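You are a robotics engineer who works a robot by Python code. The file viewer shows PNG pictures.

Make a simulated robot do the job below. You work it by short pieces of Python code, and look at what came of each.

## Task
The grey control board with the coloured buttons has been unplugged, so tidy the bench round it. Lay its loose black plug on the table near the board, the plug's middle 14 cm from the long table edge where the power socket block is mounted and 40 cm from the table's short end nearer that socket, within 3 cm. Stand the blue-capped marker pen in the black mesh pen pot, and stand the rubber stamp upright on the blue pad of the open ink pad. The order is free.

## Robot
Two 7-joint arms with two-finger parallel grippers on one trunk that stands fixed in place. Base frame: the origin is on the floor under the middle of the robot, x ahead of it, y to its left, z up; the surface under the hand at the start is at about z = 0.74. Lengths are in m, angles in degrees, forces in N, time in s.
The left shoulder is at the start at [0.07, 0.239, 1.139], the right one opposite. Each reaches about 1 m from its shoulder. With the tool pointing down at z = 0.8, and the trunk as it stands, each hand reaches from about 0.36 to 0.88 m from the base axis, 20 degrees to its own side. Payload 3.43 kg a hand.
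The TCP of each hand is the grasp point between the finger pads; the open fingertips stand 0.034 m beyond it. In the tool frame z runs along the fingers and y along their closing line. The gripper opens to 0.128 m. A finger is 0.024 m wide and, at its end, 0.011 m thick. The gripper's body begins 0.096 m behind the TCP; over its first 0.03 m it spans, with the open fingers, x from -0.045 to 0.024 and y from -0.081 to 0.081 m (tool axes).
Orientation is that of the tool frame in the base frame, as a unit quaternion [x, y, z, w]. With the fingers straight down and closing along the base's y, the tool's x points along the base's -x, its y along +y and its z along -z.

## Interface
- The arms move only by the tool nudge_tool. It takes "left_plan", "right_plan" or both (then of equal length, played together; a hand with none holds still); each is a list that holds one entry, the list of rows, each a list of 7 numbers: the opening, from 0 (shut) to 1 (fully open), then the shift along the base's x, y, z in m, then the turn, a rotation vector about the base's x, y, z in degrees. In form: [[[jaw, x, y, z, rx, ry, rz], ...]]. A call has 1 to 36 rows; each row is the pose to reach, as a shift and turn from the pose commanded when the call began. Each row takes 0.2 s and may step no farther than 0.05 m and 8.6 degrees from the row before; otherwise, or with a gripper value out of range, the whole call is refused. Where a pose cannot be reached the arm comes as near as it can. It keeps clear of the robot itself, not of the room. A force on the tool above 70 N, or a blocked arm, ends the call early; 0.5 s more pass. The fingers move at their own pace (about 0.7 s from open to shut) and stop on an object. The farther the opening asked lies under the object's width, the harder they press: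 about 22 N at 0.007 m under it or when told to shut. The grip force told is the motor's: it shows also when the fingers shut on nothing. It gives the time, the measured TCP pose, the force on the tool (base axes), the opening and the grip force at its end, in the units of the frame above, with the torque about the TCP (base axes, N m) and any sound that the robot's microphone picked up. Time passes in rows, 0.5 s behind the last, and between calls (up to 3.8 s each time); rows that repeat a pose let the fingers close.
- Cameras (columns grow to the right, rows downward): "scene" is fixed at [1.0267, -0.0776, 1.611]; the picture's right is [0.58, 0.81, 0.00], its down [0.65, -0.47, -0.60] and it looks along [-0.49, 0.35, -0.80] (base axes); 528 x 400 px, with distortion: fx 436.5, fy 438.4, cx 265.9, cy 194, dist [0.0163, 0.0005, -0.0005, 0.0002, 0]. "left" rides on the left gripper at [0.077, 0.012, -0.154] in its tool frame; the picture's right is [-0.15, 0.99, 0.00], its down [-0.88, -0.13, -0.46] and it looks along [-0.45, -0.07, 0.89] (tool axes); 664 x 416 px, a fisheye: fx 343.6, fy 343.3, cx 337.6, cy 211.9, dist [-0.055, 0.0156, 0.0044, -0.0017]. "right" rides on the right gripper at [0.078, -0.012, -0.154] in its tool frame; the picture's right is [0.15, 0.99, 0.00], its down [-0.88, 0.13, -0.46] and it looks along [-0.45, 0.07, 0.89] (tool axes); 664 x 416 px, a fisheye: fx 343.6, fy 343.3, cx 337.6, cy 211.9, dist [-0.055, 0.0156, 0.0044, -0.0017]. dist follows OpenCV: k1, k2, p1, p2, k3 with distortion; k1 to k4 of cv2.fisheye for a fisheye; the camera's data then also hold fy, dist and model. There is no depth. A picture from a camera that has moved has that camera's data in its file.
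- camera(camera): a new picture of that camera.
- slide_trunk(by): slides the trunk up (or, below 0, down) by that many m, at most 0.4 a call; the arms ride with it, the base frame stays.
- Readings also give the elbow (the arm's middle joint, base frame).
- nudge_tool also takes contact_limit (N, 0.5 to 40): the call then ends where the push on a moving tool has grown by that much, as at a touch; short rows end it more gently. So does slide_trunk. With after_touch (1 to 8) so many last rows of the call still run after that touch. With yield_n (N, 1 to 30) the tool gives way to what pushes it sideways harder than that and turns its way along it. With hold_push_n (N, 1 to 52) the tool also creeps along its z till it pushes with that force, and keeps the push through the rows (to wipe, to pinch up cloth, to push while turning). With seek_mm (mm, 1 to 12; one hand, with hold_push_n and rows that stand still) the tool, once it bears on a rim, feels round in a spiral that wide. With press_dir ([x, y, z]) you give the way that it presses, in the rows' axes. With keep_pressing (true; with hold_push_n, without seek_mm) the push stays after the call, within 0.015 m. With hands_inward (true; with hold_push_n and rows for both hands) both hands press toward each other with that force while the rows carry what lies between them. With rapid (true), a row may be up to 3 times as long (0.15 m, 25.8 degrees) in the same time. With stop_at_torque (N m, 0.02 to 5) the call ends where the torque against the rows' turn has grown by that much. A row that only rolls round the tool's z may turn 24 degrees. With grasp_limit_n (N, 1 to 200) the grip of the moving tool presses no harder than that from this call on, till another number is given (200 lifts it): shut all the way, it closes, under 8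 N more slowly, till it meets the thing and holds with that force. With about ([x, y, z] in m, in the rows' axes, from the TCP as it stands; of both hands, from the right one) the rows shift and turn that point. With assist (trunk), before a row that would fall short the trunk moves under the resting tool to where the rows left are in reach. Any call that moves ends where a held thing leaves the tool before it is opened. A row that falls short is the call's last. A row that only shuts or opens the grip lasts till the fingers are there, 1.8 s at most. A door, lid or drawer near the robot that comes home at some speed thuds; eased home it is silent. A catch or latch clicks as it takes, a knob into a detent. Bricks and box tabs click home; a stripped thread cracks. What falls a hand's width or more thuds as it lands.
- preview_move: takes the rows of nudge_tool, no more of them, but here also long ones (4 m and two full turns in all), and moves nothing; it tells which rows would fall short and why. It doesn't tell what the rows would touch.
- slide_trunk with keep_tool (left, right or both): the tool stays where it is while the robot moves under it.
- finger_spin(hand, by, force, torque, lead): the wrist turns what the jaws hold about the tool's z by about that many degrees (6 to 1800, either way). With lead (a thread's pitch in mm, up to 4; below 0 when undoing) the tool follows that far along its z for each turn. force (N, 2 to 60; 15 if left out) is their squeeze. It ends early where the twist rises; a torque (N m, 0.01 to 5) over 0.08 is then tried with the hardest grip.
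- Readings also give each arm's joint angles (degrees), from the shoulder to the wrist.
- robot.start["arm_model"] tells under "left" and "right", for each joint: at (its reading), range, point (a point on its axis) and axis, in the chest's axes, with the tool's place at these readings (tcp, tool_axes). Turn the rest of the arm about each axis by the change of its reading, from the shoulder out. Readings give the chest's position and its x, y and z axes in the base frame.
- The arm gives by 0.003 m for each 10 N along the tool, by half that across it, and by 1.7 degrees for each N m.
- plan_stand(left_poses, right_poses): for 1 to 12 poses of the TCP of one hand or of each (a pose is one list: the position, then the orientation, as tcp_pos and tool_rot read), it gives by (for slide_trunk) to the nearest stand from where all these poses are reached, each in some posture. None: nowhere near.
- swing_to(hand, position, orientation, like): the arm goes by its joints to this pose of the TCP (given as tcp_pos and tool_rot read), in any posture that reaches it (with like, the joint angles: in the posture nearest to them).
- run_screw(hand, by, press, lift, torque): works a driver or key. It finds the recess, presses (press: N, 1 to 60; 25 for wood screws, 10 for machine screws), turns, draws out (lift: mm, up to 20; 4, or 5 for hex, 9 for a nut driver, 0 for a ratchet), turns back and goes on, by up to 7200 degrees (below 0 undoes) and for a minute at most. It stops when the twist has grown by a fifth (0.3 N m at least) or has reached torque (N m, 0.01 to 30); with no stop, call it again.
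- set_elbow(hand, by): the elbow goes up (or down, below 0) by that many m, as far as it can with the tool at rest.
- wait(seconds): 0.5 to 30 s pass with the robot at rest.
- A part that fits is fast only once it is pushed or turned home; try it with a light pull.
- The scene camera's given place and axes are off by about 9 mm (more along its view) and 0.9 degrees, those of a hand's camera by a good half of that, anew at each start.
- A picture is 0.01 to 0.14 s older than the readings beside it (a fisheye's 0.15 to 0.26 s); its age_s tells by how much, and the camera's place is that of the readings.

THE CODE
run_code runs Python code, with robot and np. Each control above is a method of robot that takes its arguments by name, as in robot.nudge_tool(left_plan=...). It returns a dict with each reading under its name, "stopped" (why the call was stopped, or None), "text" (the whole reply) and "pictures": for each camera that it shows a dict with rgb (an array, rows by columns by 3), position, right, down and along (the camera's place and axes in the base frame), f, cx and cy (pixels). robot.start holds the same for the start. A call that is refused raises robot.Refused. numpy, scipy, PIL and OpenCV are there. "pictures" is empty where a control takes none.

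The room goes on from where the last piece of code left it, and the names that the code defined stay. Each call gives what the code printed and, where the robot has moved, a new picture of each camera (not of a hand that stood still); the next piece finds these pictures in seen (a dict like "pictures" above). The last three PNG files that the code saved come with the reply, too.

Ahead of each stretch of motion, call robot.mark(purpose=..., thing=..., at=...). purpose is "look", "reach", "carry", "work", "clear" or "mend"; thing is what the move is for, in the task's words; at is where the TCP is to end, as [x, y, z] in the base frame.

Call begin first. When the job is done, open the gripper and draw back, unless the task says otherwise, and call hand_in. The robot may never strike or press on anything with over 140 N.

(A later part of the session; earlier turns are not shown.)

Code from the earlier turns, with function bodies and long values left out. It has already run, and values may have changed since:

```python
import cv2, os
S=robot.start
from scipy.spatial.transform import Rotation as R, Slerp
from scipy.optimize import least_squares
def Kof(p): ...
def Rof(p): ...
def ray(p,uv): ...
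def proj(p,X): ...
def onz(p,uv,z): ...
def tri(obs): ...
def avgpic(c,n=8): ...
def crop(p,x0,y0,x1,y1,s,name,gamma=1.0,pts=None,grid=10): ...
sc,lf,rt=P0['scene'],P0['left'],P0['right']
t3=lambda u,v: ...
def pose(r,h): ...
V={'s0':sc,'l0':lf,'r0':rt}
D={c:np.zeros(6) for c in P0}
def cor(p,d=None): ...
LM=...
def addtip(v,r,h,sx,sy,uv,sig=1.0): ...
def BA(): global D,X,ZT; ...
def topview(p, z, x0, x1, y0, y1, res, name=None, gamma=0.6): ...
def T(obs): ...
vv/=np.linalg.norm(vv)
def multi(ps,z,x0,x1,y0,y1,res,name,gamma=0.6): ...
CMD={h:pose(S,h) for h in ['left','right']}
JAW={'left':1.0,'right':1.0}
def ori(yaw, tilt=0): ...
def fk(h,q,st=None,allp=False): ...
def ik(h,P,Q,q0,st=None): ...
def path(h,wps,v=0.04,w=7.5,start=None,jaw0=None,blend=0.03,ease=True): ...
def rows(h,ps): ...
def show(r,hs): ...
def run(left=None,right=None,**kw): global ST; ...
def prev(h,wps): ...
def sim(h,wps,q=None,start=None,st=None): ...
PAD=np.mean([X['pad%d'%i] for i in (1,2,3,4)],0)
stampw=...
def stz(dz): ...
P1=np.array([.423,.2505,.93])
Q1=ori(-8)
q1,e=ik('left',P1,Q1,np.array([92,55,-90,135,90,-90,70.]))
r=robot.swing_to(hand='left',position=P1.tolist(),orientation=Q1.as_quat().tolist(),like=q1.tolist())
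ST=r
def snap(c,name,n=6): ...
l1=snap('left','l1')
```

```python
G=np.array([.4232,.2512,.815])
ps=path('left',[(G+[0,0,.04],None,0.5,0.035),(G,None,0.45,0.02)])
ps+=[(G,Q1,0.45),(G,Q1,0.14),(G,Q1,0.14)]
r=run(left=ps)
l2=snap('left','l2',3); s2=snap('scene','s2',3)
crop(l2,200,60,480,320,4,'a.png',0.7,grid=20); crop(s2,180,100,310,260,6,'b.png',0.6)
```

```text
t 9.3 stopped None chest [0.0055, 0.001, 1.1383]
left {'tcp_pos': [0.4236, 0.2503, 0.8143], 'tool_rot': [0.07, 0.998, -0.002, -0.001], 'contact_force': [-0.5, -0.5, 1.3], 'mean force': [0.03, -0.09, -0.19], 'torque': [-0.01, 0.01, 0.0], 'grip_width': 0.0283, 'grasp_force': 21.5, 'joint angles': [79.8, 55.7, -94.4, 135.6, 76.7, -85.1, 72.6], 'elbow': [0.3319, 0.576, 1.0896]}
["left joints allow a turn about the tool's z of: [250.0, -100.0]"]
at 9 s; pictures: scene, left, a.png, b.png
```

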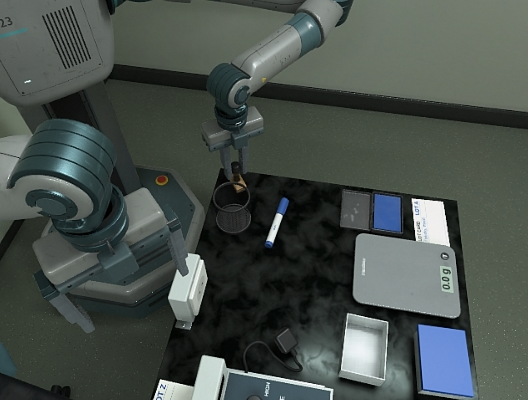

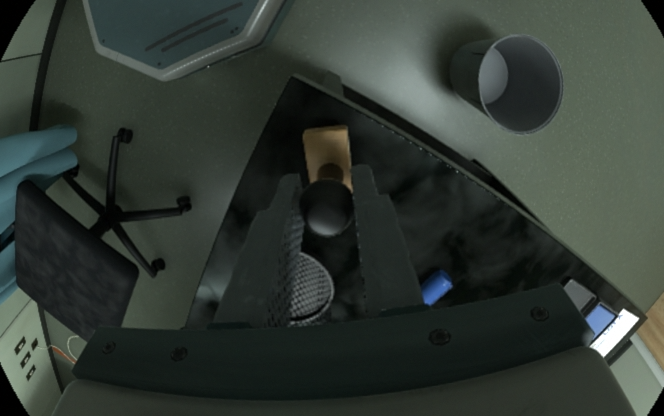

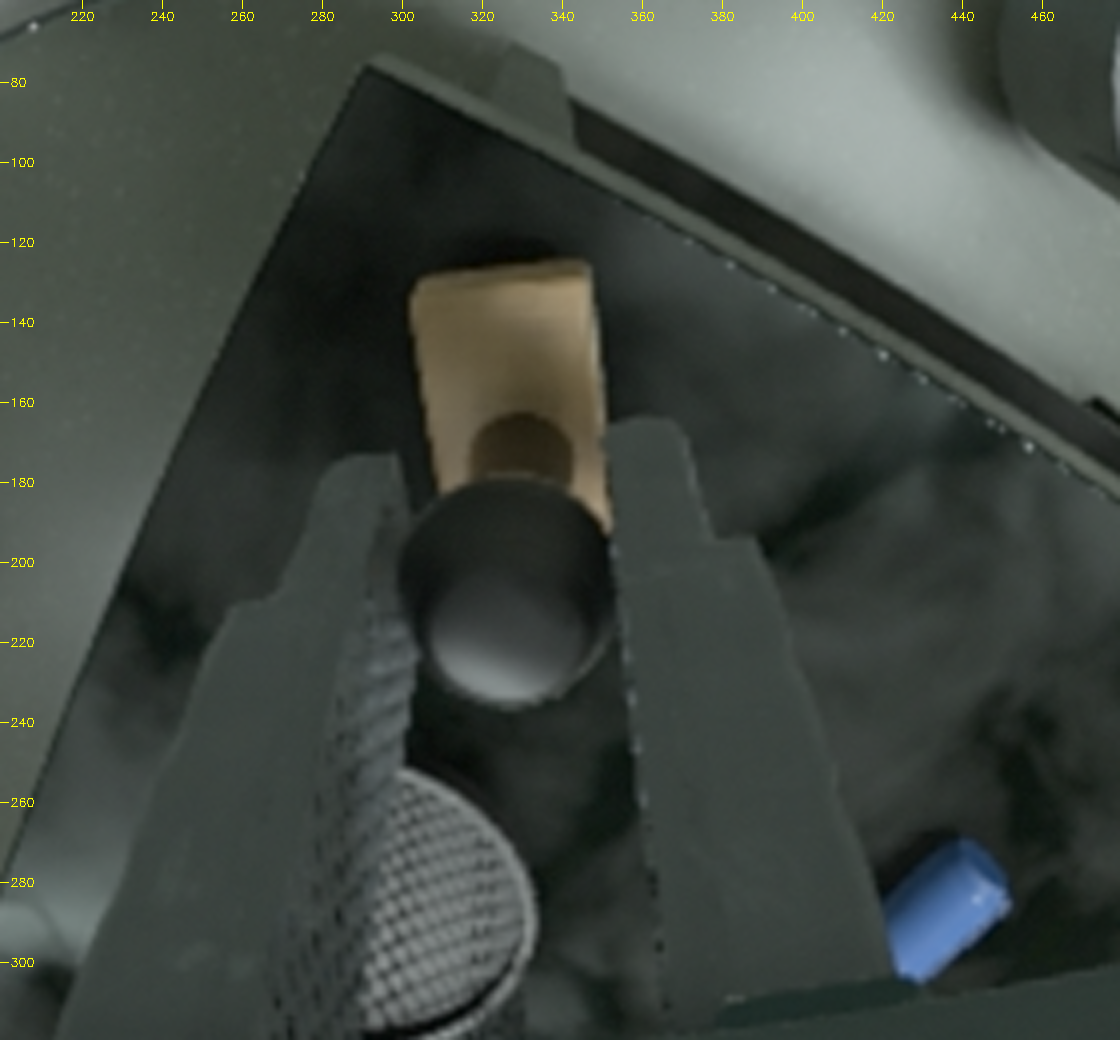

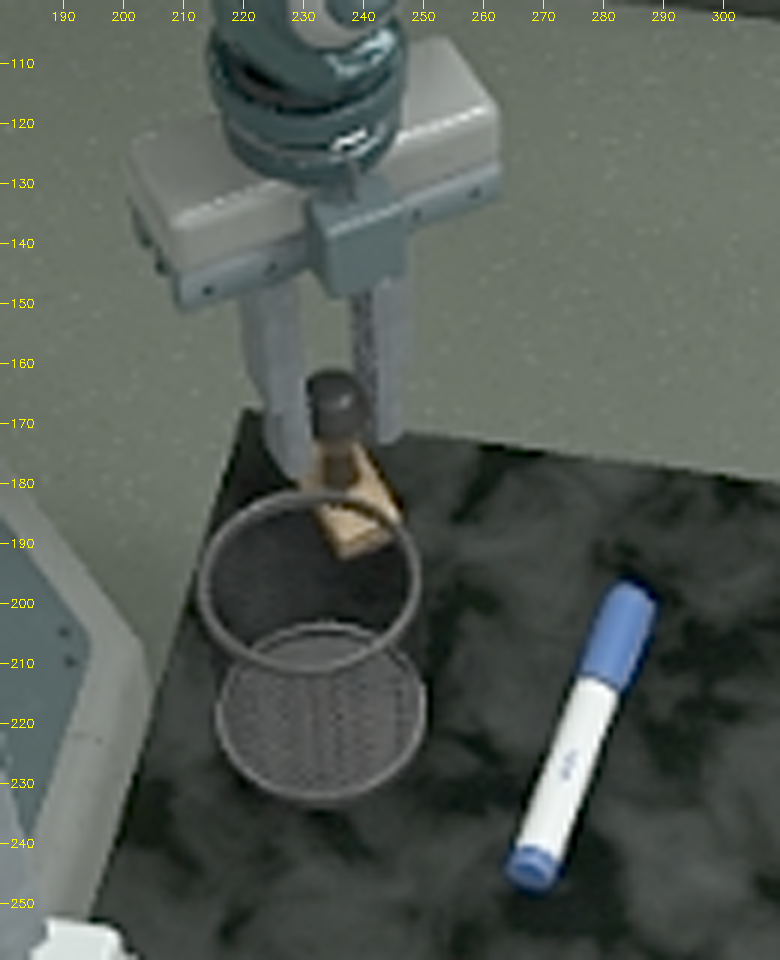

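```python
robot.mark(purpose='carry',thing='rubber stamp',at=[float(PAD[0]),float(PAD[1]),.827])
Q2=ori(-45)
ps=path('left',[([.4232,.255,.865],None,None,0.025),([.47,.31,.885],ori(-14),None),([.69,.477,.875],Q2,None),([PAD[0],PAD[1],.843],Q2,None,0.02)])
r=run(left=ps)
l3=snap('left','l3',3); s3=snap('scene','s3',3)
crop(l3,200,60,480,320,4,'a.png',0.7,grid=20); crop(s3,330,120,450,250,8,'b.png',0.6)
multi([lf,l3],0.751,0.63,0.79,0.41,0.57,0.00025,'c.png')
```

```text
t 12.8 stopped None chest [0.006, 0.002, 1.1383]
left {'tcp_pos': [0.7094, 0.4921, 0.8437], 'tool_rot': [0.382, 0.924, -0.002, -0.001], 'contact_force': [-0.4, -0.1, 0.1], 'torque': [-0.02, 0.02, -0.02], 'grip_width': 0.0274, 'grasp_force': 20.1, 'joint angles': [85.1, 49.5, -89.9, 63.9, 88.8, -85.1, -30.5], 'elbow': [0.3695, 0.5438, 1.1121]}
["left joints allow a turn about the tool's z of: [140.0, -200.0]"]
at 13 s; pictures: scene, left, a.png, b.png, c.png
```

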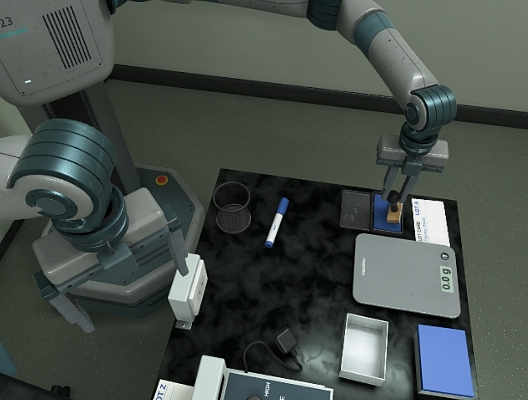

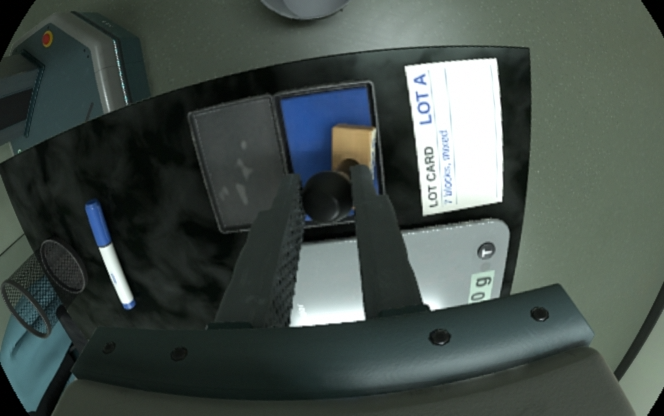

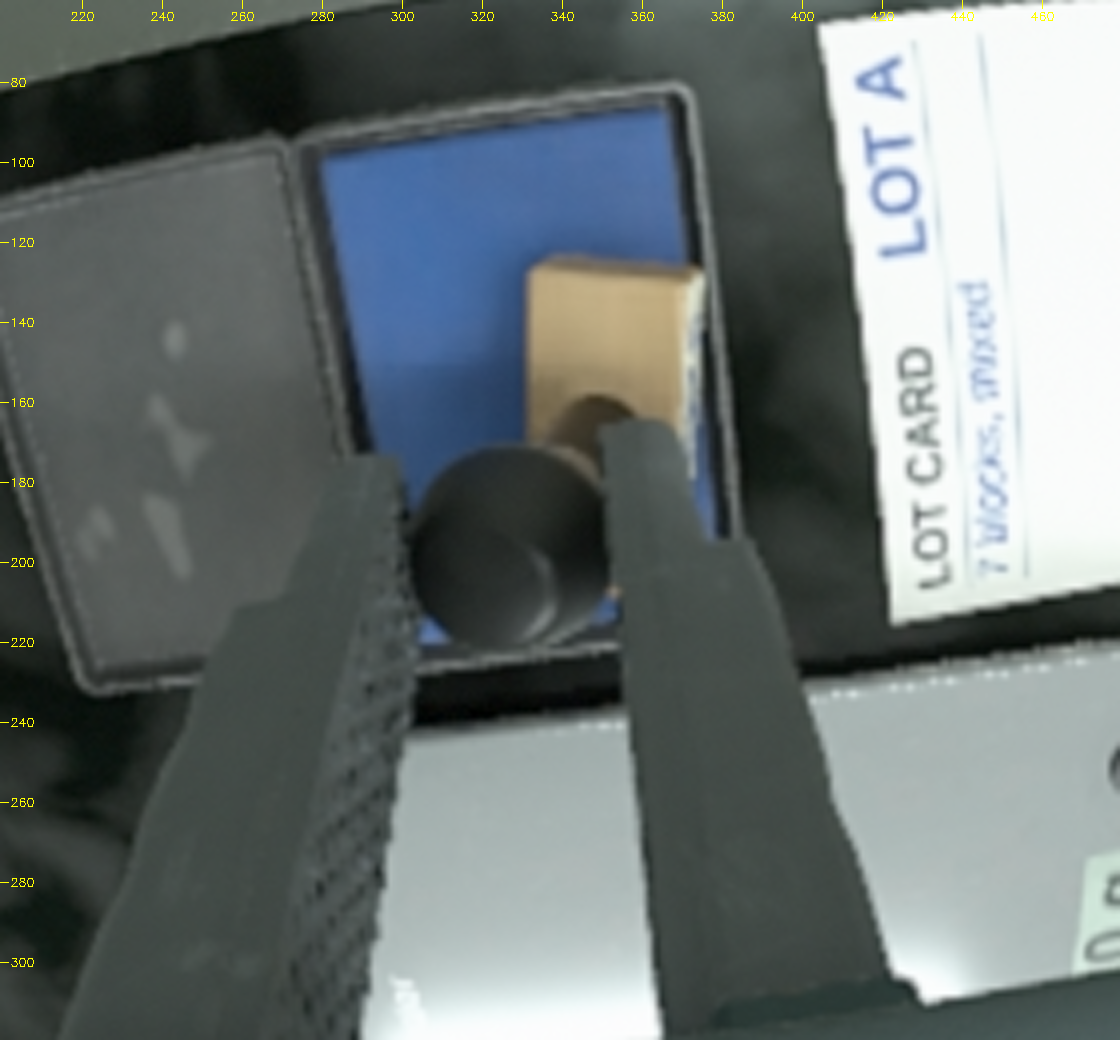

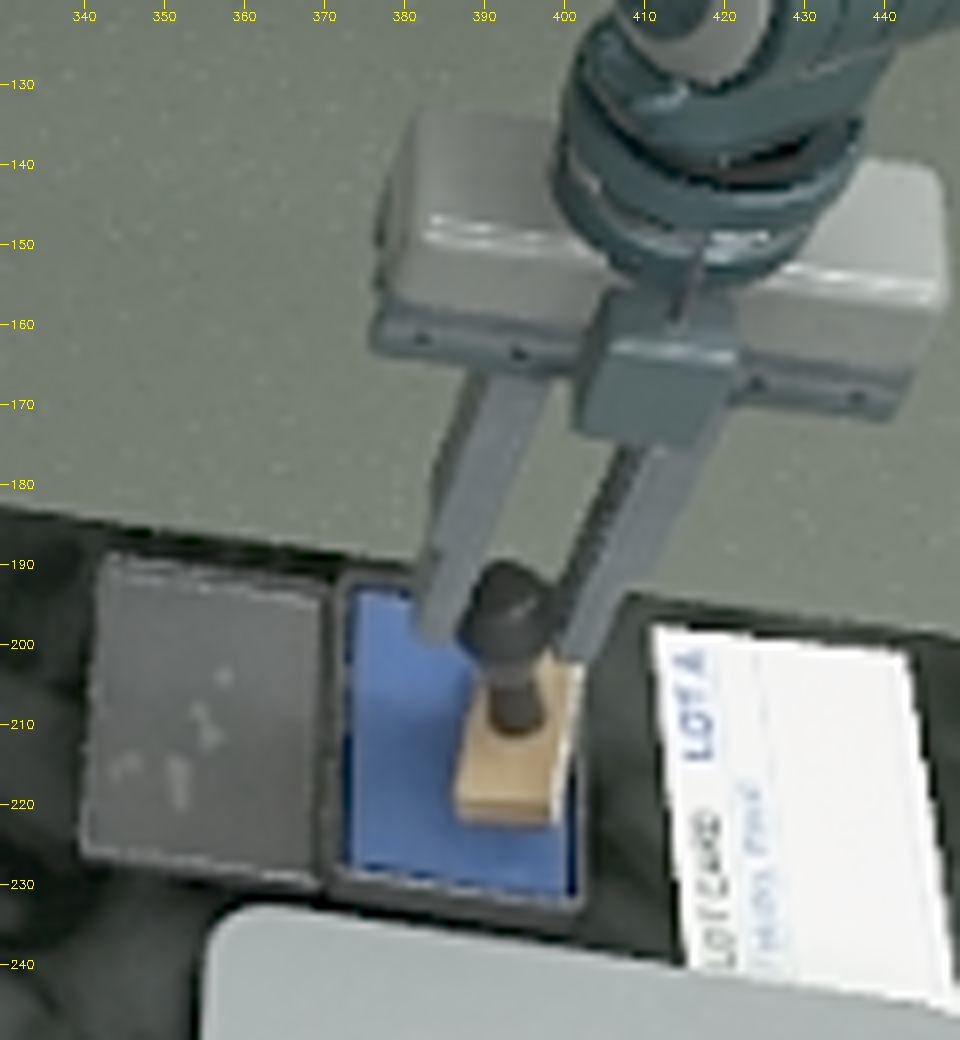

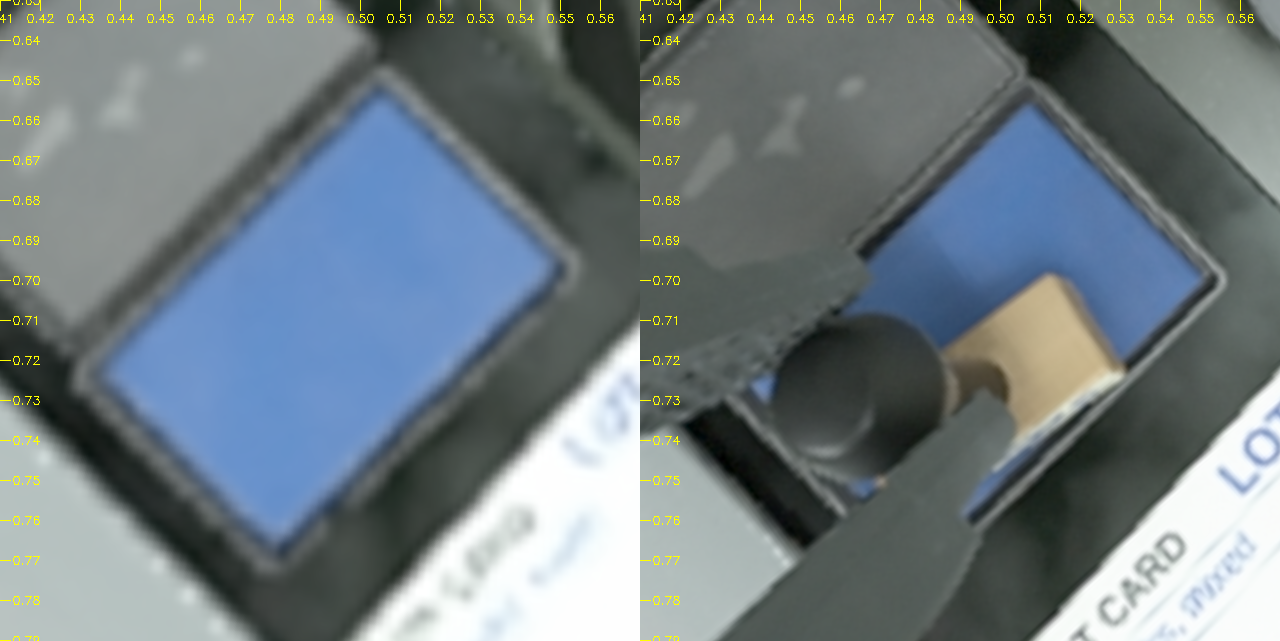

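```python
l3b=snap('left','l3b',6); s3b=snap('scene','s3b',6)
print(np.abs(l3b['rgb']-l3['rgb'])[110:230,290:390].mean(),np.abs(l3b['rgb']-l3['rgb'])[110:230,400:500].mean())
LM['pad1']['l3']=(279.5,98.5);LM['pad2']['l3']=(366.3,86);LM['spot']['l3']=(243.3,144.5);LM['lotA1']['l3']=(404,65.3)
LM['cornerA']['l2']=(291,76); LM['cornerA']['l1']=(305.3,67.3)
LM['knob']['l1']=(330.8,143.8)
BA()
crop(l3b,290,110,400,230,9,'a.png',0.6); crop(s3b,375,180,412,230,20,'b.png',0.6,grid=5)
```

```text
0.4647592592592593 0.8275925925925925
cornerA [0.3574 0.2444 0.7359] [('s0', array([0.3, 0.4])), ('l0', array([-0.6,  0.1])), ('l2', array([ 0. , -0.8])), ('l1', array([0.1, 1.1]))]
cornerB [0.7828 0.6681 0.7358] [('s0', array([ 0.1, -0. ])), ('l0', array([-0.1,  0.1])), ('r0', array([ 0.3, -0.1]))]
lotA1 [0.7134 0.5818 0.7364] [('s0', array([0.2, 0.2])), ('l0', array([0.1, 0.7])), ('r0', array([-0.5,  1. ])), ('l3', array([-0.5, -0.4]))]
lotA2 [0.7659 0.6395 0.7365] [('s0', array([ 0.4, -0.2])), ('l0', array([-0.1, -0.2])), ('r0', array([-0.7, -0.2]))]
lotZ1 [ 0.7318 -0.124   0.7363] [('s0', array([-0.3, -0.2])), ('l0', array([-0.2, -0.2])), ('r0', array([0.2, 0.5]))]
lotZ2 [ 0.7899 -0.0697  0.7364] [('l0', array([0.1, 0.1])), ('r0', array([-0. , -0.1]))]
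lotZ3 [ 0.8211 -0.22    0.7364] [('l0', array([-0.1,  0.2])), ('r0', array([ 0. , -0.1]))]
pad1 [0.6552 0.5071 0.7495] [('s0', array([-0.,  0.])), ('l0', array([0.2, 0. ])), ('r0', array([-0.1,  0.1])), ('l3', array([-0.1,  0. ]))]
pad2 [0.6999 0.5513 0.7511] [('s0', array([-0.2,  0.1])), ('l0', array([ 0.3, -0.2])), ('r0', array([ 0.3, -0.4])), ('l3', array([0.1, 0.2]))]
pad3 [0.7716 0.4793 0.7509] [('s0', array([-0. ,  0.1])), ('l0', array([0. , 0.1])), ('r0', array([ 0.1, -0.1]))]
pad4 [0.7265 0.4351 0.7504] [('s0', array([0.1, 0.2])), ('l0', array([-0.2, -0.4])), ('r0', array([0.3, 0.4]))]
spot [0.6514 0.458  0.7396] [('s0', array([-0.1,  0.1])), ('l0', array([ 0.2, -0.2])), ('r0', array([ 0.1, -0. ])), ('l3', array([0. , 0.1]))]
tare [0.8726 0.5105 0.7559] [('s0', array([-0., -0.])), ('l0', array([0., 0.])), ('r0', array([-0., -0.]))]
logo [0.7879 0.3461 0.7552] [('s0', array([0., 0.])), ('l0', array([0. , 0.2])), ('r0', array([-0. , -0.2]))]
knob [0.4238 0.2519 0.8012] [('s0', array([-0.4, -0.1])), ('l0', array([ 0.5, -0.9])), ('l1', array([-0.1,  0.5]))]
sock1 [ 0.6497 -0.0423  0.8469] [('s0', array([ 0.1, -0.4])), ('l0', array([0.3, 0.1])), ('r0', array([-0.3, -0. ]))]
sock2 [ 0.6758 -0.0178  0.8461] [('s0', array([-0.1,  0.4])), ('l0', array([-0.2, -0.1])), ('r0', array([0.3, 0. ]))]
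sock3 [0.6052 0.0526 0.8459] [('s0', array([0.3, 0.3])), ('l0', array([-0. ,  0.3])), ('r0', array([ 0.1, -0.4]))]
sock4 [0.5788 0.0277 0.8457] [('l0', array([0., 0.])), ('r0', array([-0., -0.]))]
fl1 [ 0.6623 -0.0545  0.7418] [('s0', array([-0.,  0.])), ('r0', array([0., 0.]))]
fl2 [ 0.6853 -0.031   0.7419] [('s0', array([ 0., -0.])), ('r0', array([-0., -0.]))]
brd1 [ 0.7797 -0.0422  0.8611] [('s0', array([ 0. , -0.2])), ('l0', array([0.3, 0.2])), ('r0', array([-0.2, -0.1]))]
brdf [ 0.7725 -0.0244  0.7378] [('l0', array([-0.2, -0.4])), ('r0', array([0. , 0.3]))]
box1 [0.8505 0.2375 0.7811] [('s0', array([-0., -0.])), ('l0', array([0., 0.]))]
box2 [0.9107 0.2901 0.7829] [('s0', array([ 0., -0.])), ('l0', array([-0., -0.]))]
l0 1 -1 [0.3217 0.327 ]
l0 -1 -1 [ 0.438  -0.1477]
l0 1 1 [ 0.0257 -0.6693]
l0 -1 1 [-0.2089  0.1655]
r0 1 -1 [ 0.2233 -0.1494]
r0 -1 -1 [-0.123  -0.2664]
r0 1 1 [0.3619 0.0838]
r0 -1 1 [-0.5325  0.2556]
s0 1 1 [-0.4478 -0.6886]
s0 -1 1 [-0.596 -0.817]
s0 -1 -1 [-0.5652 -0.3449]
s0 -1 -1 [ 0.4114 -0.2568]
s0 -1 1 [-0.1038 -0.125 ]
{'scene': array([-0.011 , -0.0074, -0.0042, -0.0093,  0.0044, -0.0031]), 'left': array([ 0.0037, -0.0022,  0.0033, -0.0031,  0.0118, -0.0008]), 'right': array([ 0.0057,  0.0011, -0.0023, -0.016 ,  0.0032,  0.01  ])} 0.7359118580661469 [-0.0001  0.0008  0.    ] [0.0014 0.0002 0.0004 0.0007 0.0007 0.0005 0.0015]
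at 13 s; pictures: a.png, b.png
```

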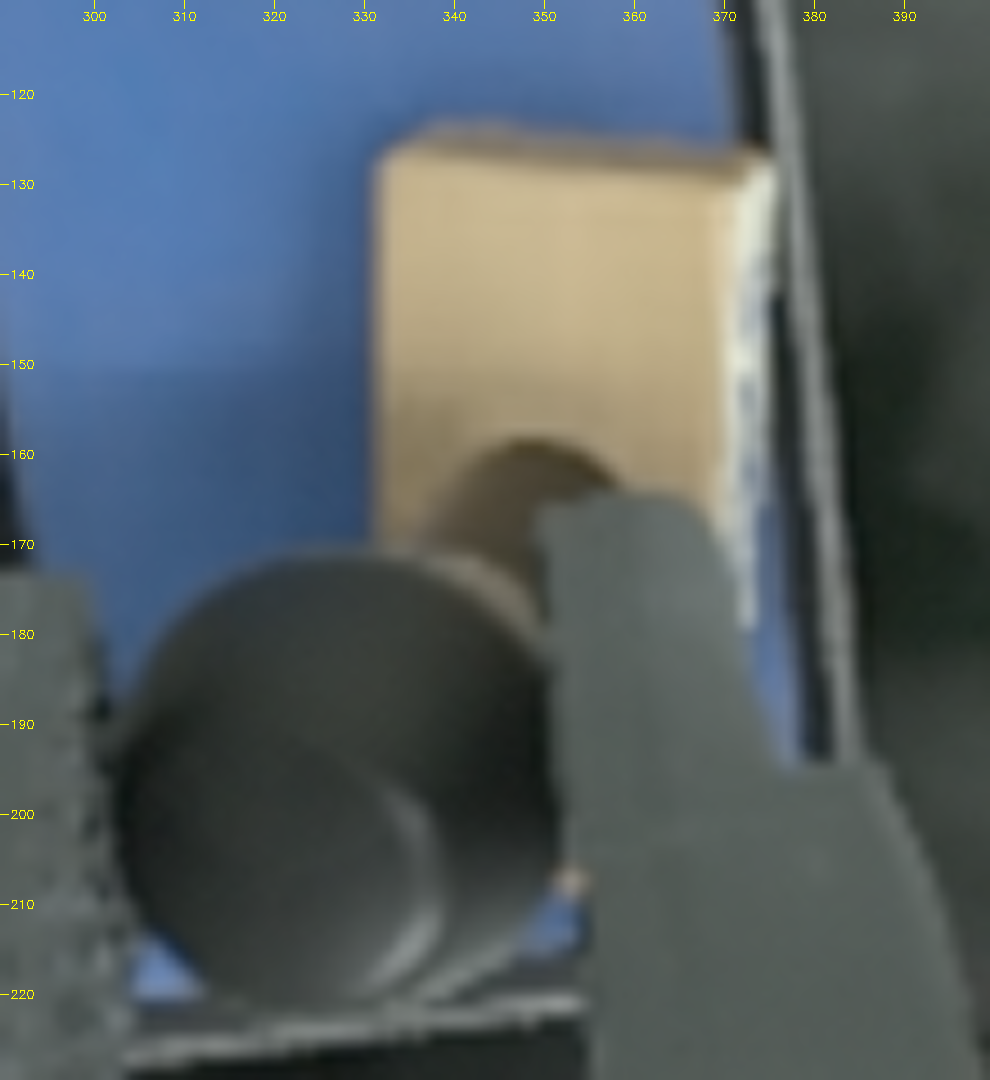

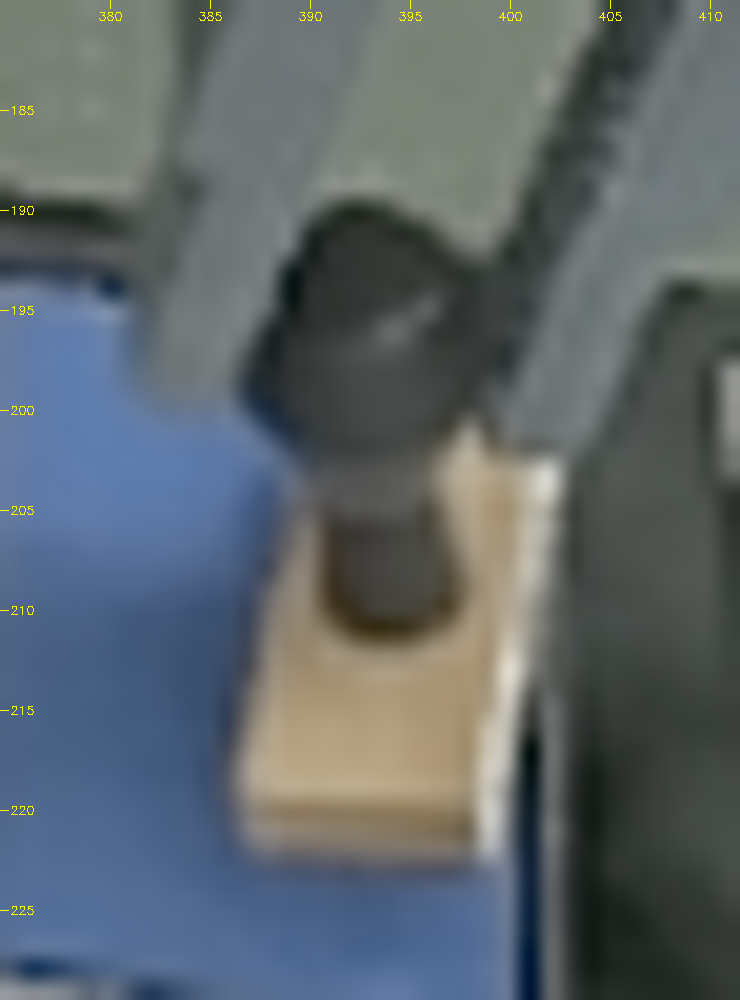

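```python
LM['knob'].pop('l1')
import io,contextlib
with contextlib.redirect_stdout(io.StringIO()): BA()
print(D,ZT)
PAD=np.mean([X['pad%d'%i] for i in (1,2,3,4)],0); print('pad',PAD)
hl,hw_=0.0305,0.0143
# stamp frame: origin = middle of the block's top face
obs=[('l3b',[-hl,-hw_,0],(331.2,127.3),1),('l3b',[-hl,hw_,0],(371,130.3),1),('l3b',[0,0,0],(348.8,170),1),('l3b',[0,0,.046],(327.5,196.5),1.5),
('s3b',[hl,-hw_,0],(386,219.2),.5),('s3b',[hl,hw_,0],(398.2,219.4),.5),('s3b',[0,0,0],(394,208.8),.5),('s3b',[0,0,.046],(392.7,196.3),.7)]
lines=[('l3b',-hw_,(331.2,168)),('l3b',hw_,(370.3,165))]
def f(x):
    Q=R.from_rotvec(x[3:]); r=[(proj(cor(V[v]),x[:3]+Q.apply(m))-uv)/s for v,m,uv,s in obs]
    for v,y,uv in lines:
        a,b=proj(cor(V[v]),x[:3]+Q.apply([[-.01,y,0],[.01,y,0]])); d=(b-a)/np.linalg.norm(b-a); w=np.array(uv)-a; r.append([d[0]*w[1]-d[1]*w[0]])
    return np.concatenate(r)
s=least_squares(f,np.r_[.72,.5,.78,0,0,-.78],x_scale=[.001]*3+[.03]*3); print(s.fun.round(1))
SP,SQ=s.x[:3],R.from_rotvec(s.x[3:]); print(SP,SQ.as_euler('ZYX',degrees=True),SQ.apply([0,0,1]))
print(np.sqrt(np.diag(np.linalg.inv(s.jac.T@s.jac))))
t,Q=pose(ST,'left'); print('in tool: top',Q.inv().apply(SP-t),'knob',Q.inv().apply(SP+SQ.apply([0,0,.046])-t))
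print('bottom corners',SP+SQ.apply([[a*hl,b*hw_,-.019] for a in(-1,1) for b in(-1,1)]))
print(T({'l3b':(327.5,196.5),'s3b':(392.7,196.3)}),T({'l3b':(348.8,170),'s3b':(394,208.8)}))
print('before',T({'l2':(327,208),'s2':(235.5,166.8)}),T({'l2':(302,133),'s0':(226.2,172.5),'l0':(163.7,56.3)}))
```

```text
{'scene': array([-0.0107, -0.0075, -0.0043, -0.0095,  0.0042, -0.0036]), 'left': array([ 0.0037, -0.0023,  0.0032, -0.0033,  0.0117, -0.0019]), 'right': array([ 0.0056,  0.0008, -0.0023, -0.0177,  0.0037,  0.0091])} 0.7362437283643507
pad [0.7132 0.4932 0.7507]
[-0.9 -0.6  0.6 -0.4  1.2  0.9  0.1 -0.  -0.5 -0.6  0.6  0.7 -0.2  0.3 -0.9 -0.  -0.7  0.1]
[0.7245 0.4984 0.7718] [-53.1819  -0.702   18.6404] [-0.2628 -0.1823  0.9475]
[0.0004 0.0004 0.0008 0.0199 0.0214 0.0133]
in tool: top [-0.0063  0.0155  0.0718] knob [-0.0036  0.0008  0.0283]
bottom corners [[0.7004 0.5182 0.7489]
 [0.7221 0.5345 0.758 ]
 [0.737  0.4693 0.7496]
 [0.7586 0.4857 0.7587]]
(array([0.7129, 0.4905, 0.8158]), [array([1.2, 0.1]), array([-0.3, -0.1])]) (array([0.7239, 0.4987, 0.7717]), [array([0.8, 0.1]), array([-0.2, -0.1])])
before (array([0.4264, 0.2508, 0.8039]), [array([1.1, 0.2]), array([-0.2,  0. ])]) (array([0.3933, 0.242 , 0.7558]), [array([-0.9, -0.9]), array([-0. , -0.2]), array([0.3, 0.5])])
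at 13 s; pictures: none, as the robot has not moved
```

```python
t0,Q0=CMD['left']; tm,Qm=pose(ST,'left')
rel_p=Qm.inv().apply(SP-tm); rel_Q=Qm.inv()*SQ
def hand_for(top,Qs):
    Qh=Qs*rel_Q.inv(); return top-Qh.apply(rel_p),Qh
for rest,off in ((0,0),(0,-.005),(3,-.005)):
    Qs=R.from_euler('ZYX',[-47,0,rest],degrees=True); top=np.r_[PAD[:2]+off*vv,SP[2]]
    p,Qh=hand_for(top,Qs); print(rest,off,p); sim('left',[(p,Qh)]); prev('left',[(p,Qh),(p-[0,0,.008],Qh),(p+[-.005,-.005,.03],Qh)])
```

```text
0 0 [0.7169 0.5008 0.8451]
[0.717 0.501 0.845] [  84.   28.  -89.   10.   98. -102.  -57.] err 3.6 elb [0.46 0.41 1.1 ] wr [0.77 0.55 1.07]
left hand would fall short: row 2 (row 2: the arm is stretched; short by 0.007 m and 1.0 degrees; another posture of the arm reaches the last pose; with assist the robot looks for a place from which the rows are in reach)
0 -0.005 [0.7133 0.4973 0.8451]
[0.713 0.497 0.845] [  84.   29.  -88.   13.   97. -102.  -55.] err 0.1 elb [0.46 0.42 1.1 ] wr [0.77 0.55 1.07]
every row is in reach
3 -0.005 [0.7105 0.4947 0.8454]
[0.711 0.495 0.845] [ 84.  38. -88.  33.  98. -98. -43.] err 0.0 elb [0.43 0.48 1.1 ] wr [0.76 0.54 1.07]
every row is in reach
at 13 s; pictures: scene
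```

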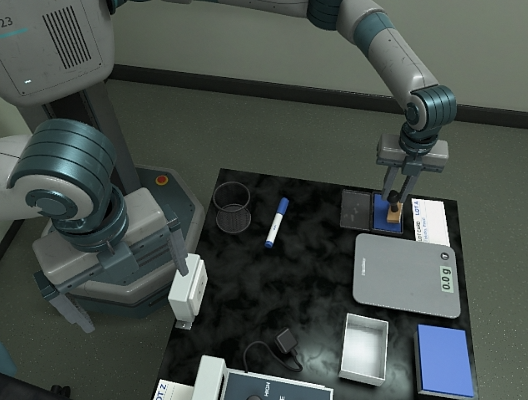

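```python
Qs=R.from_euler('ZYX',[-47,0,2.0],degrees=True); top=np.r_[PAD[:2]-0.004*vv,SP[2]+0.001]
p,Qh=hand_for(top,Qs)
robot.mark(purpose='mend',thing='rubber stamp',at=p.tolist())
ps=path('left',[(t0+[0,0,.004],None,None,0.004),(p,Qh,None,0.004)],w=4)
r=run(left=ps)
l4=snap('left','l4',4); s4=snap('scene','s4',4)
crop(l4,240,60,420,250,6,'a.png',0.6); crop(s4,365,180,412,240,18,'b.png',0.6,grid=5)
```

```text
t 15.0 stopped None chest [0.0063, 0.002, 1.1383]
left {'tcp_pos': [0.7136, 0.4971, 0.8446], 'tool_rot': [0.328, 0.933, -0.127, -0.073], 'contact_force': [0.0, -0.1, 0.7], 'torque': [0.0, 0.0, 0.02], 'grip_width': 0.0274, 'grasp_force': 20.0, 'joint angles': [84.1, 37.4, -87.4, 31.6, 98.0, -98.9, -44.1], 'elbow': [0.4287, 0.4751, 1.1032]}
["left joints allow a turn about the tool's z of: [120.0, -220.0]"]
at 15 s; pictures: scene, left, a.png, b.png
```

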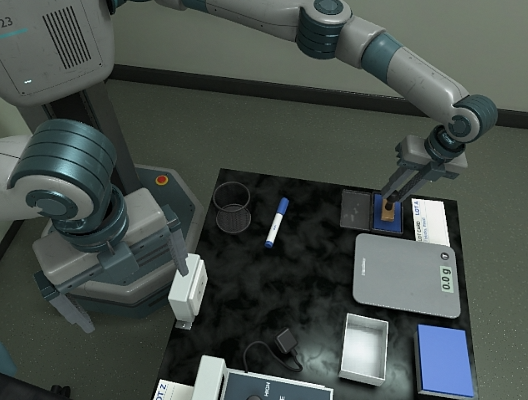

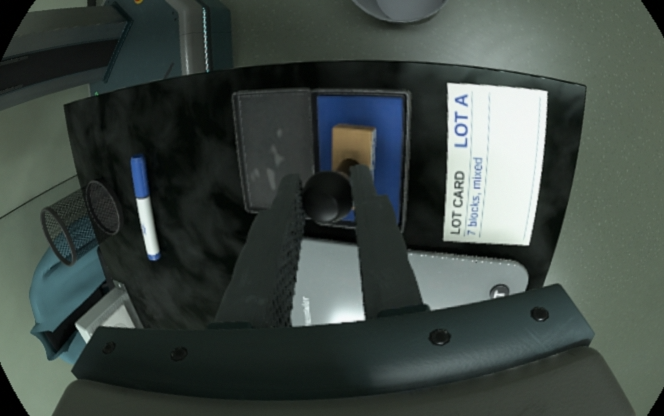

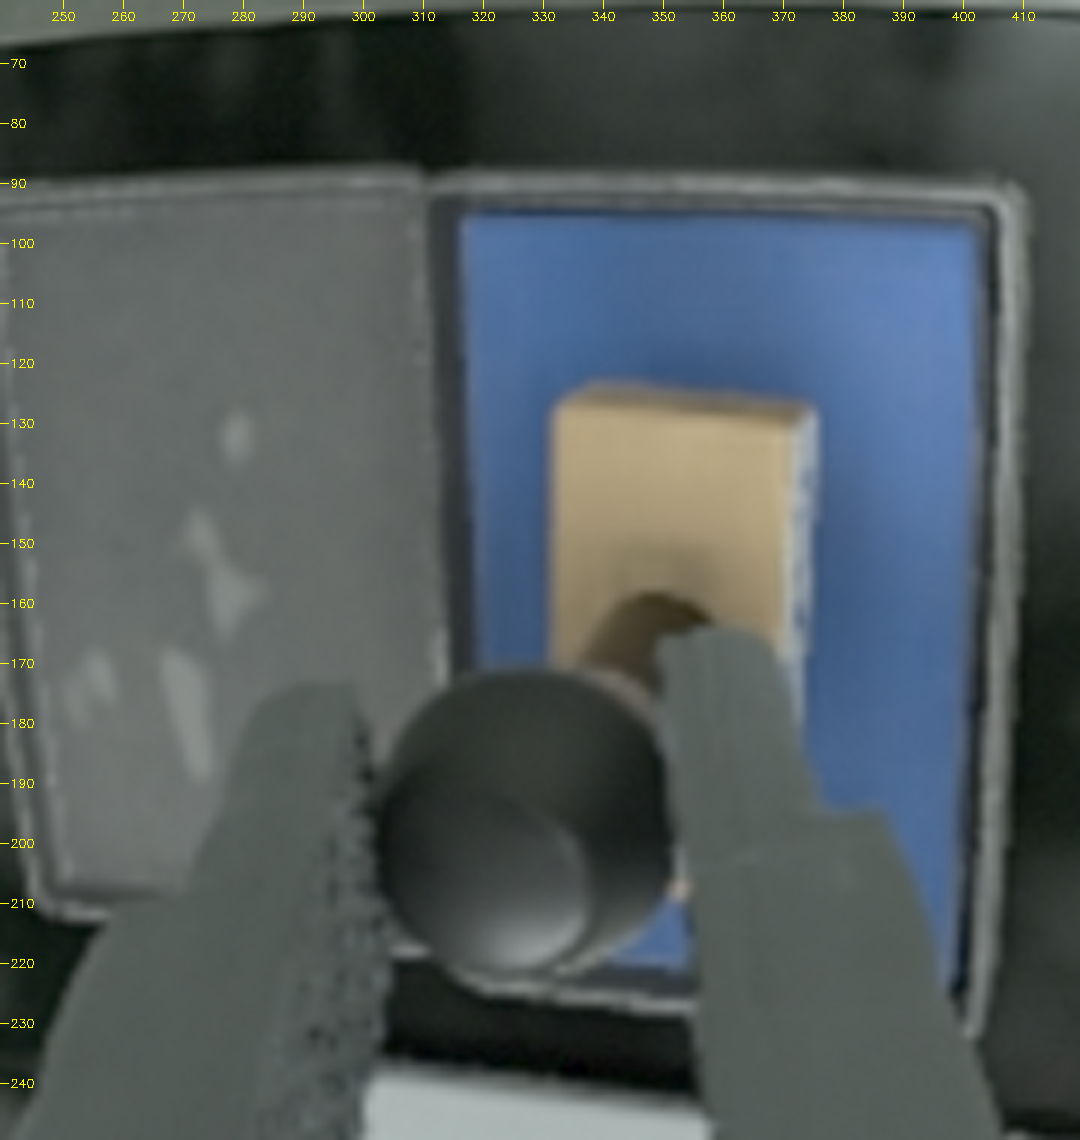

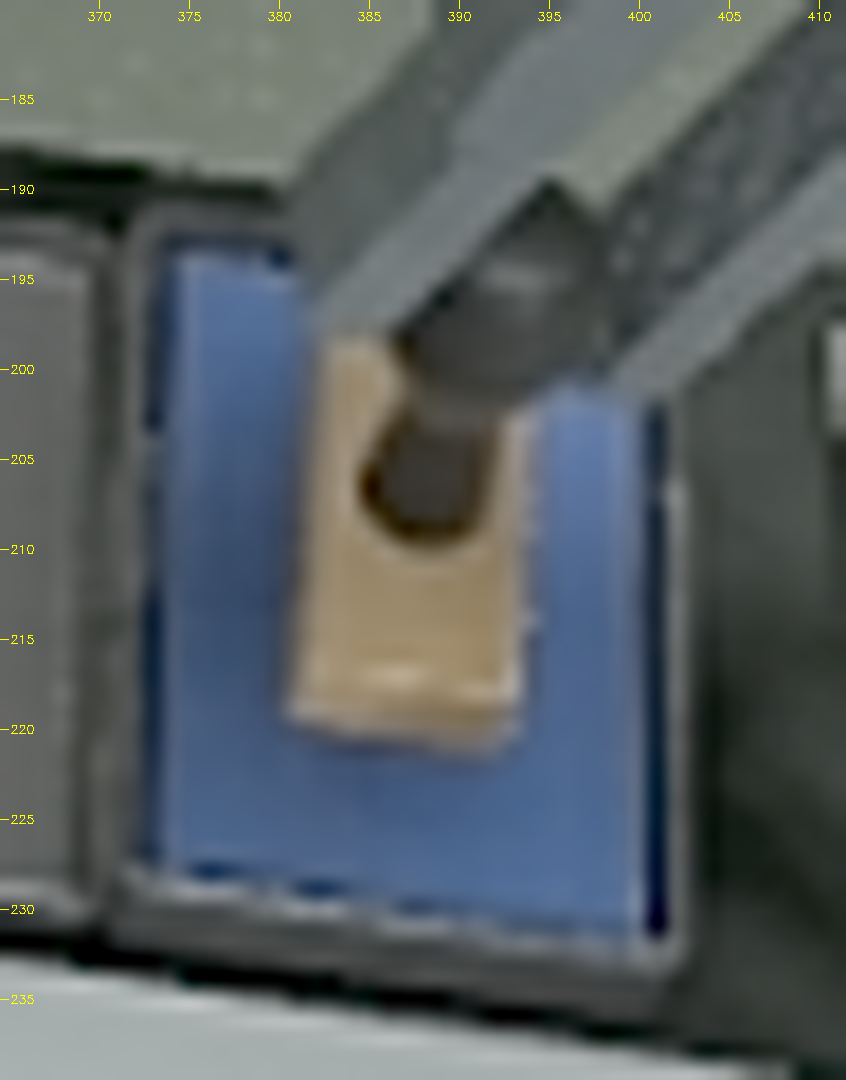

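```python
t0,Q0=CMD['left']
robot.mark(purpose='carry',thing='rubber stamp',at=(t0-[0,0,.004]).tolist())
ps=[(t0-[0,0,.001*i],Q0,JAW['left']) for i in range(1,10)]
r=run(left=ps,contact_limit=2.5)
l5=snap('left','l5',3); crop(l5,240,60,420,250,5,'a.png',0.6)
```

```text
t 16.4 stopped stopped in row 5 (left hand): the force on the tool changed by as much as was asked; the commanded pose now lies on the row's line, as far along as the tool got chest [0.0063, 0.002, 1.1382]
left {'tcp_pos': [0.7137, 0.4958, 0.8447], 'tool_rot': [0.328, 0.933, -0.126, -0.073], 'contact_force': [0.1, 0.0, -0.1], 'torque': [0.02, -0.02, 0.0], 'grip_width': 0.0274, 'grasp_force': 19.9, 'joint angles': [84.0, 37.1, -87.3, 31.1, 97.8, -99.0, -44.4], 'elbow': [0.4306, 0.47, 1.1033]}
["left joints allow a turn about the tool's z of: [120.0, -220.0]", "stopped in row 5 (left hand): the force on the tool changed by as much as was asked; the commanded pose now lies on the row's line, as far along as the tool got"]
at 16 s; pictures: scene, a.png
```

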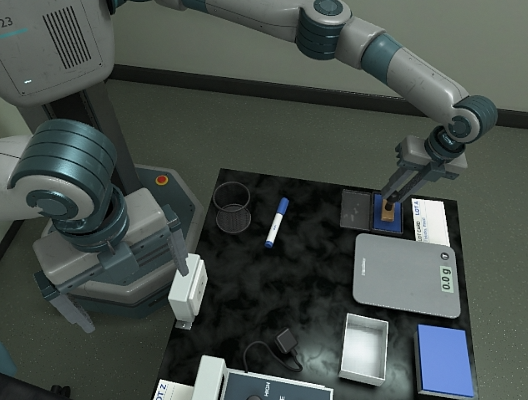

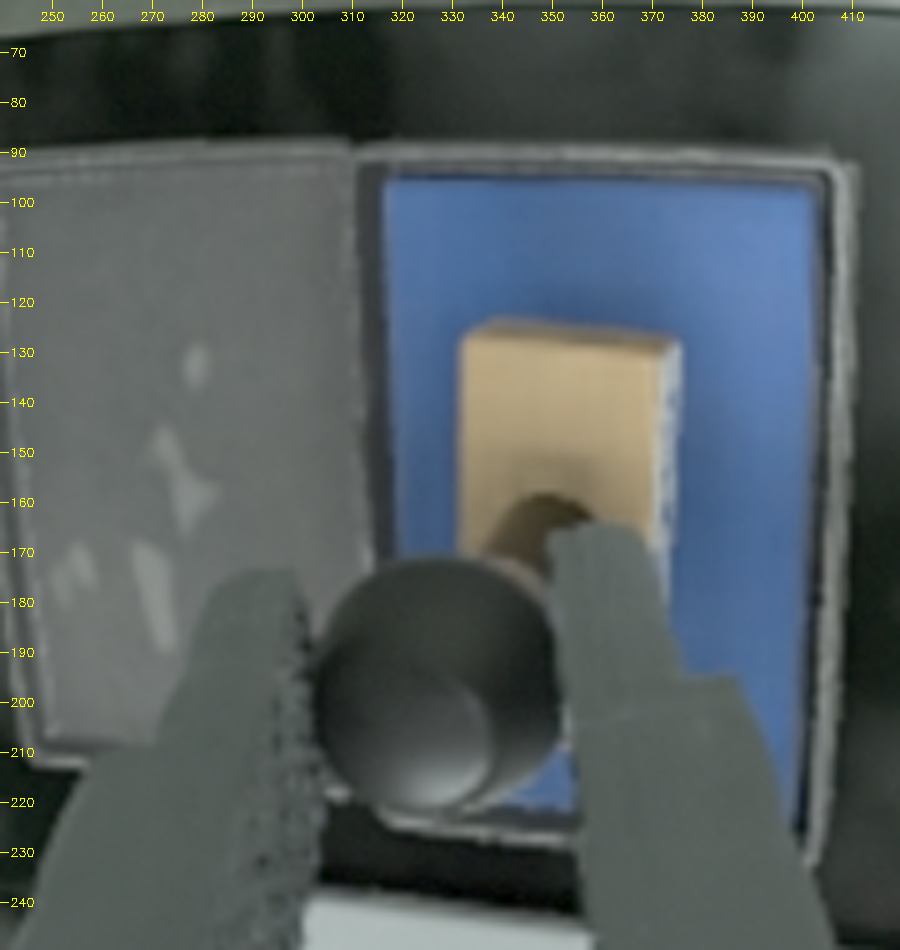

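```python
from scipy.ndimage import gaussian_filter as gf
def patch(p,z,x0,x1,y0,y1,res=0.001):
    xs=np.arange(x0,x1,res);ys=np.arange(y0,y1,res)
    G=np.stack(np.meshgrid(xs,ys,indexing='ij'),-1); G=np.dstack([G,np.full(G.shape[:2],z)])
    uv=proj(cor(p),G.reshape(-1,3)).reshape(len(xs),len(ys),2).astype(np.float32)
    a=cv2.remap(p['rgb'].mean(2).astype(np.float32),uv[...,0],uv[...,1],cv2.INTER_CUBIC)
    a=gf(a,2)-gf(a,10); a-=a.mean(); return a/np.linalg.norm(a)
zs=np.arange(.725,.752,.0005)
for box in ([.465,.52,.24,.30],[.56,.60,.10,.19],[.58,.64,.30,.37]):
    for a,b in (('s0','l0'),('s0','l1'),('l0','l1'),('r0','l0'),('l4','s0'),('l4','l1')):
        c=[(patch(V[a],z,*box)*patch(V[b],z,*box)).sum() for z in zs]; print(box,a,b,zs[np.argmax(c)].round(4),np.max(c).round(2))
multi([V['s0'],V['l1'],V['l4']],0.748,0.51,0.64,0.185,0.335,0.00025,'a.png')
```

```text
[0.465, 0.52, 0.24, 0.3] s0 l0 0.7375 0.71
[0.465, 0.52, 0.24, 0.3] s0 l1 0.737 0.69
[0.465, 0.52, 0.24, 0.3] l0 l1 0.7365 0.99
[0.465, 0.52, 0.24, 0.3] r0 l0 0.735 0.45
[0.465, 0.52, 0.24, 0.3] l4 s0 0.74 0.69
[0.465, 0.52, 0.24, 0.3] l4 l1 0.7395 0.97
[0.56, 0.6, 0.1, 0.19] s0 l0 0.7365 0.51
[0.56, 0.6, 0.1, 0.19] s0 l1 0.7385 0.62
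[0.56, 0.6, 0.1, 0.19] l0 l1 0.739 0.31
[0.56, 0.6, 0.1, 0.19] r0 l0 0.737 0.4
[0.56, 0.6, 0.1, 0.19] l4 s0 0.74 0.9
[0.56, 0.6, 0.1, 0.19] l4 l1 0.74 0.51
[0.58, 0.64, 0.3, 0.37] s0 l0 0.737 1.0
[0.58, 0.64, 0.3, 0.37] s0 l1 0.7375 0.89
[0.58, 0.64, 0.3, 0.37] l0 l1 0.738 0.88
[0.58, 0.64, 0.3, 0.37] r0 l0 0.737 1.0
[0.58, 0.64, 0.3, 0.37] l4 s0 0.739 0.93
[0.58, 0.64, 0.3, 0.37] l4 l1 0.7395 0.87
at 16 s; pictures: a.png
```

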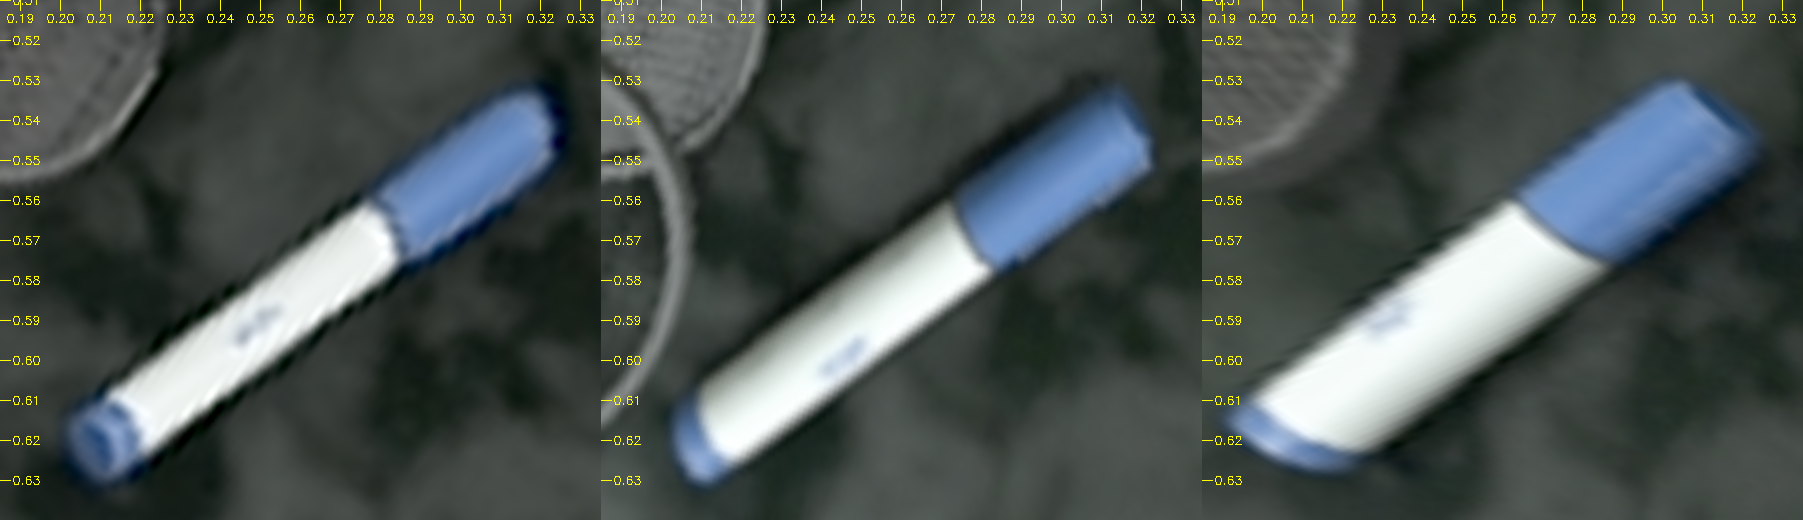

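```python
ZT=0.738
t0,Q0=CMD['left']
up=t0+[-.004,-.004,.06]
robot.mark(purpose='clear',thing='rubber stamp',at=up.tolist())
tt=t0-[0,0,.0007]
ps=[(tt,Q0,0.25),(tt,Q0,0.36),(tt,Q0,0.5),(tt,Q0,0.5)]+path('left',[(up,None,0.5,0.025)],jaw0=0.5)
r=run(left=ps)
e=np.array([np.cos(np.radians(-54.1)),np.sin(np.radians(-54.1)),0])
capend=np.array([.5425,.317,0])
GP=capend+(0.025-0.0156)*e+[0,0,.772]; QP=ori(-54.1,45)
robot.mark(purpose='reach',thing='blue-capped marker pen',at=GP.tolist())
pre=GP-0.02*e+[0,0,.045]
ps=path('left',[([.63,.42,.905],ori(-50,22),0.45),(pre,QP,0.4)])
r=run(left=ps)
l6=snap('left','l6',4); s6=snap('scene','s6',4)
crop(l6,0,0,664,416,2,'a.png',0.6,grid=50); crop(s6,330,160,450,250,8,'b.png',0.6)
multi([V['l1'],V['l6']],0.748,0.51,0.64,0.185,0.335,0.00025,'c.png')
```

```text
t 19.0 stopped None chest [0.0063, 0.002, 1.1383]
left {'tcp_pos': [0.7082, 0.4927, 0.9033], 'tool_rot': [0.327, 0.933, -0.129, -0.074], 'contact_force': [0.3, 0.9, -0.6], 'torque': [-0.04, 0.0, -0.02], 'grip_width': 0.0637, 'grasp_force': 0.1, 'joint angles': [88.3, 39.3, -85.5, 36.3, 97.1, -104.1, -40.4], 'elbow': [0.4226, 0.4838, 1.1312]}
["left joints allow a turn about the tool's z of: [130.0, -210.0]"]
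t 21.5 stopped None chest [0.0049, 0.0005, 1.1406]
left {'tcp_pos': [0.5347, 0.3266, 0.8168], 'tool_rot': [0.422, 0.823, -0.174, 0.34], 'contact_force': [-0.5, -0.6, -0.1], 'torque': [0.0, -0.02, 0.02], 'grip_width': 0.0518, 'grasp_force': 0.0, 'joint angles': [59.1, 78.3, -80.8, 118.7, 90.6, -31.3, -23.1], 'elbow': [0.1734, 0.6533, 1.0833]}
["left joints allow a turn about the tool's z of: [150.0, -190.0]"]
at 22 s; pictures: scene, left, a.png, b.png, c.png
```

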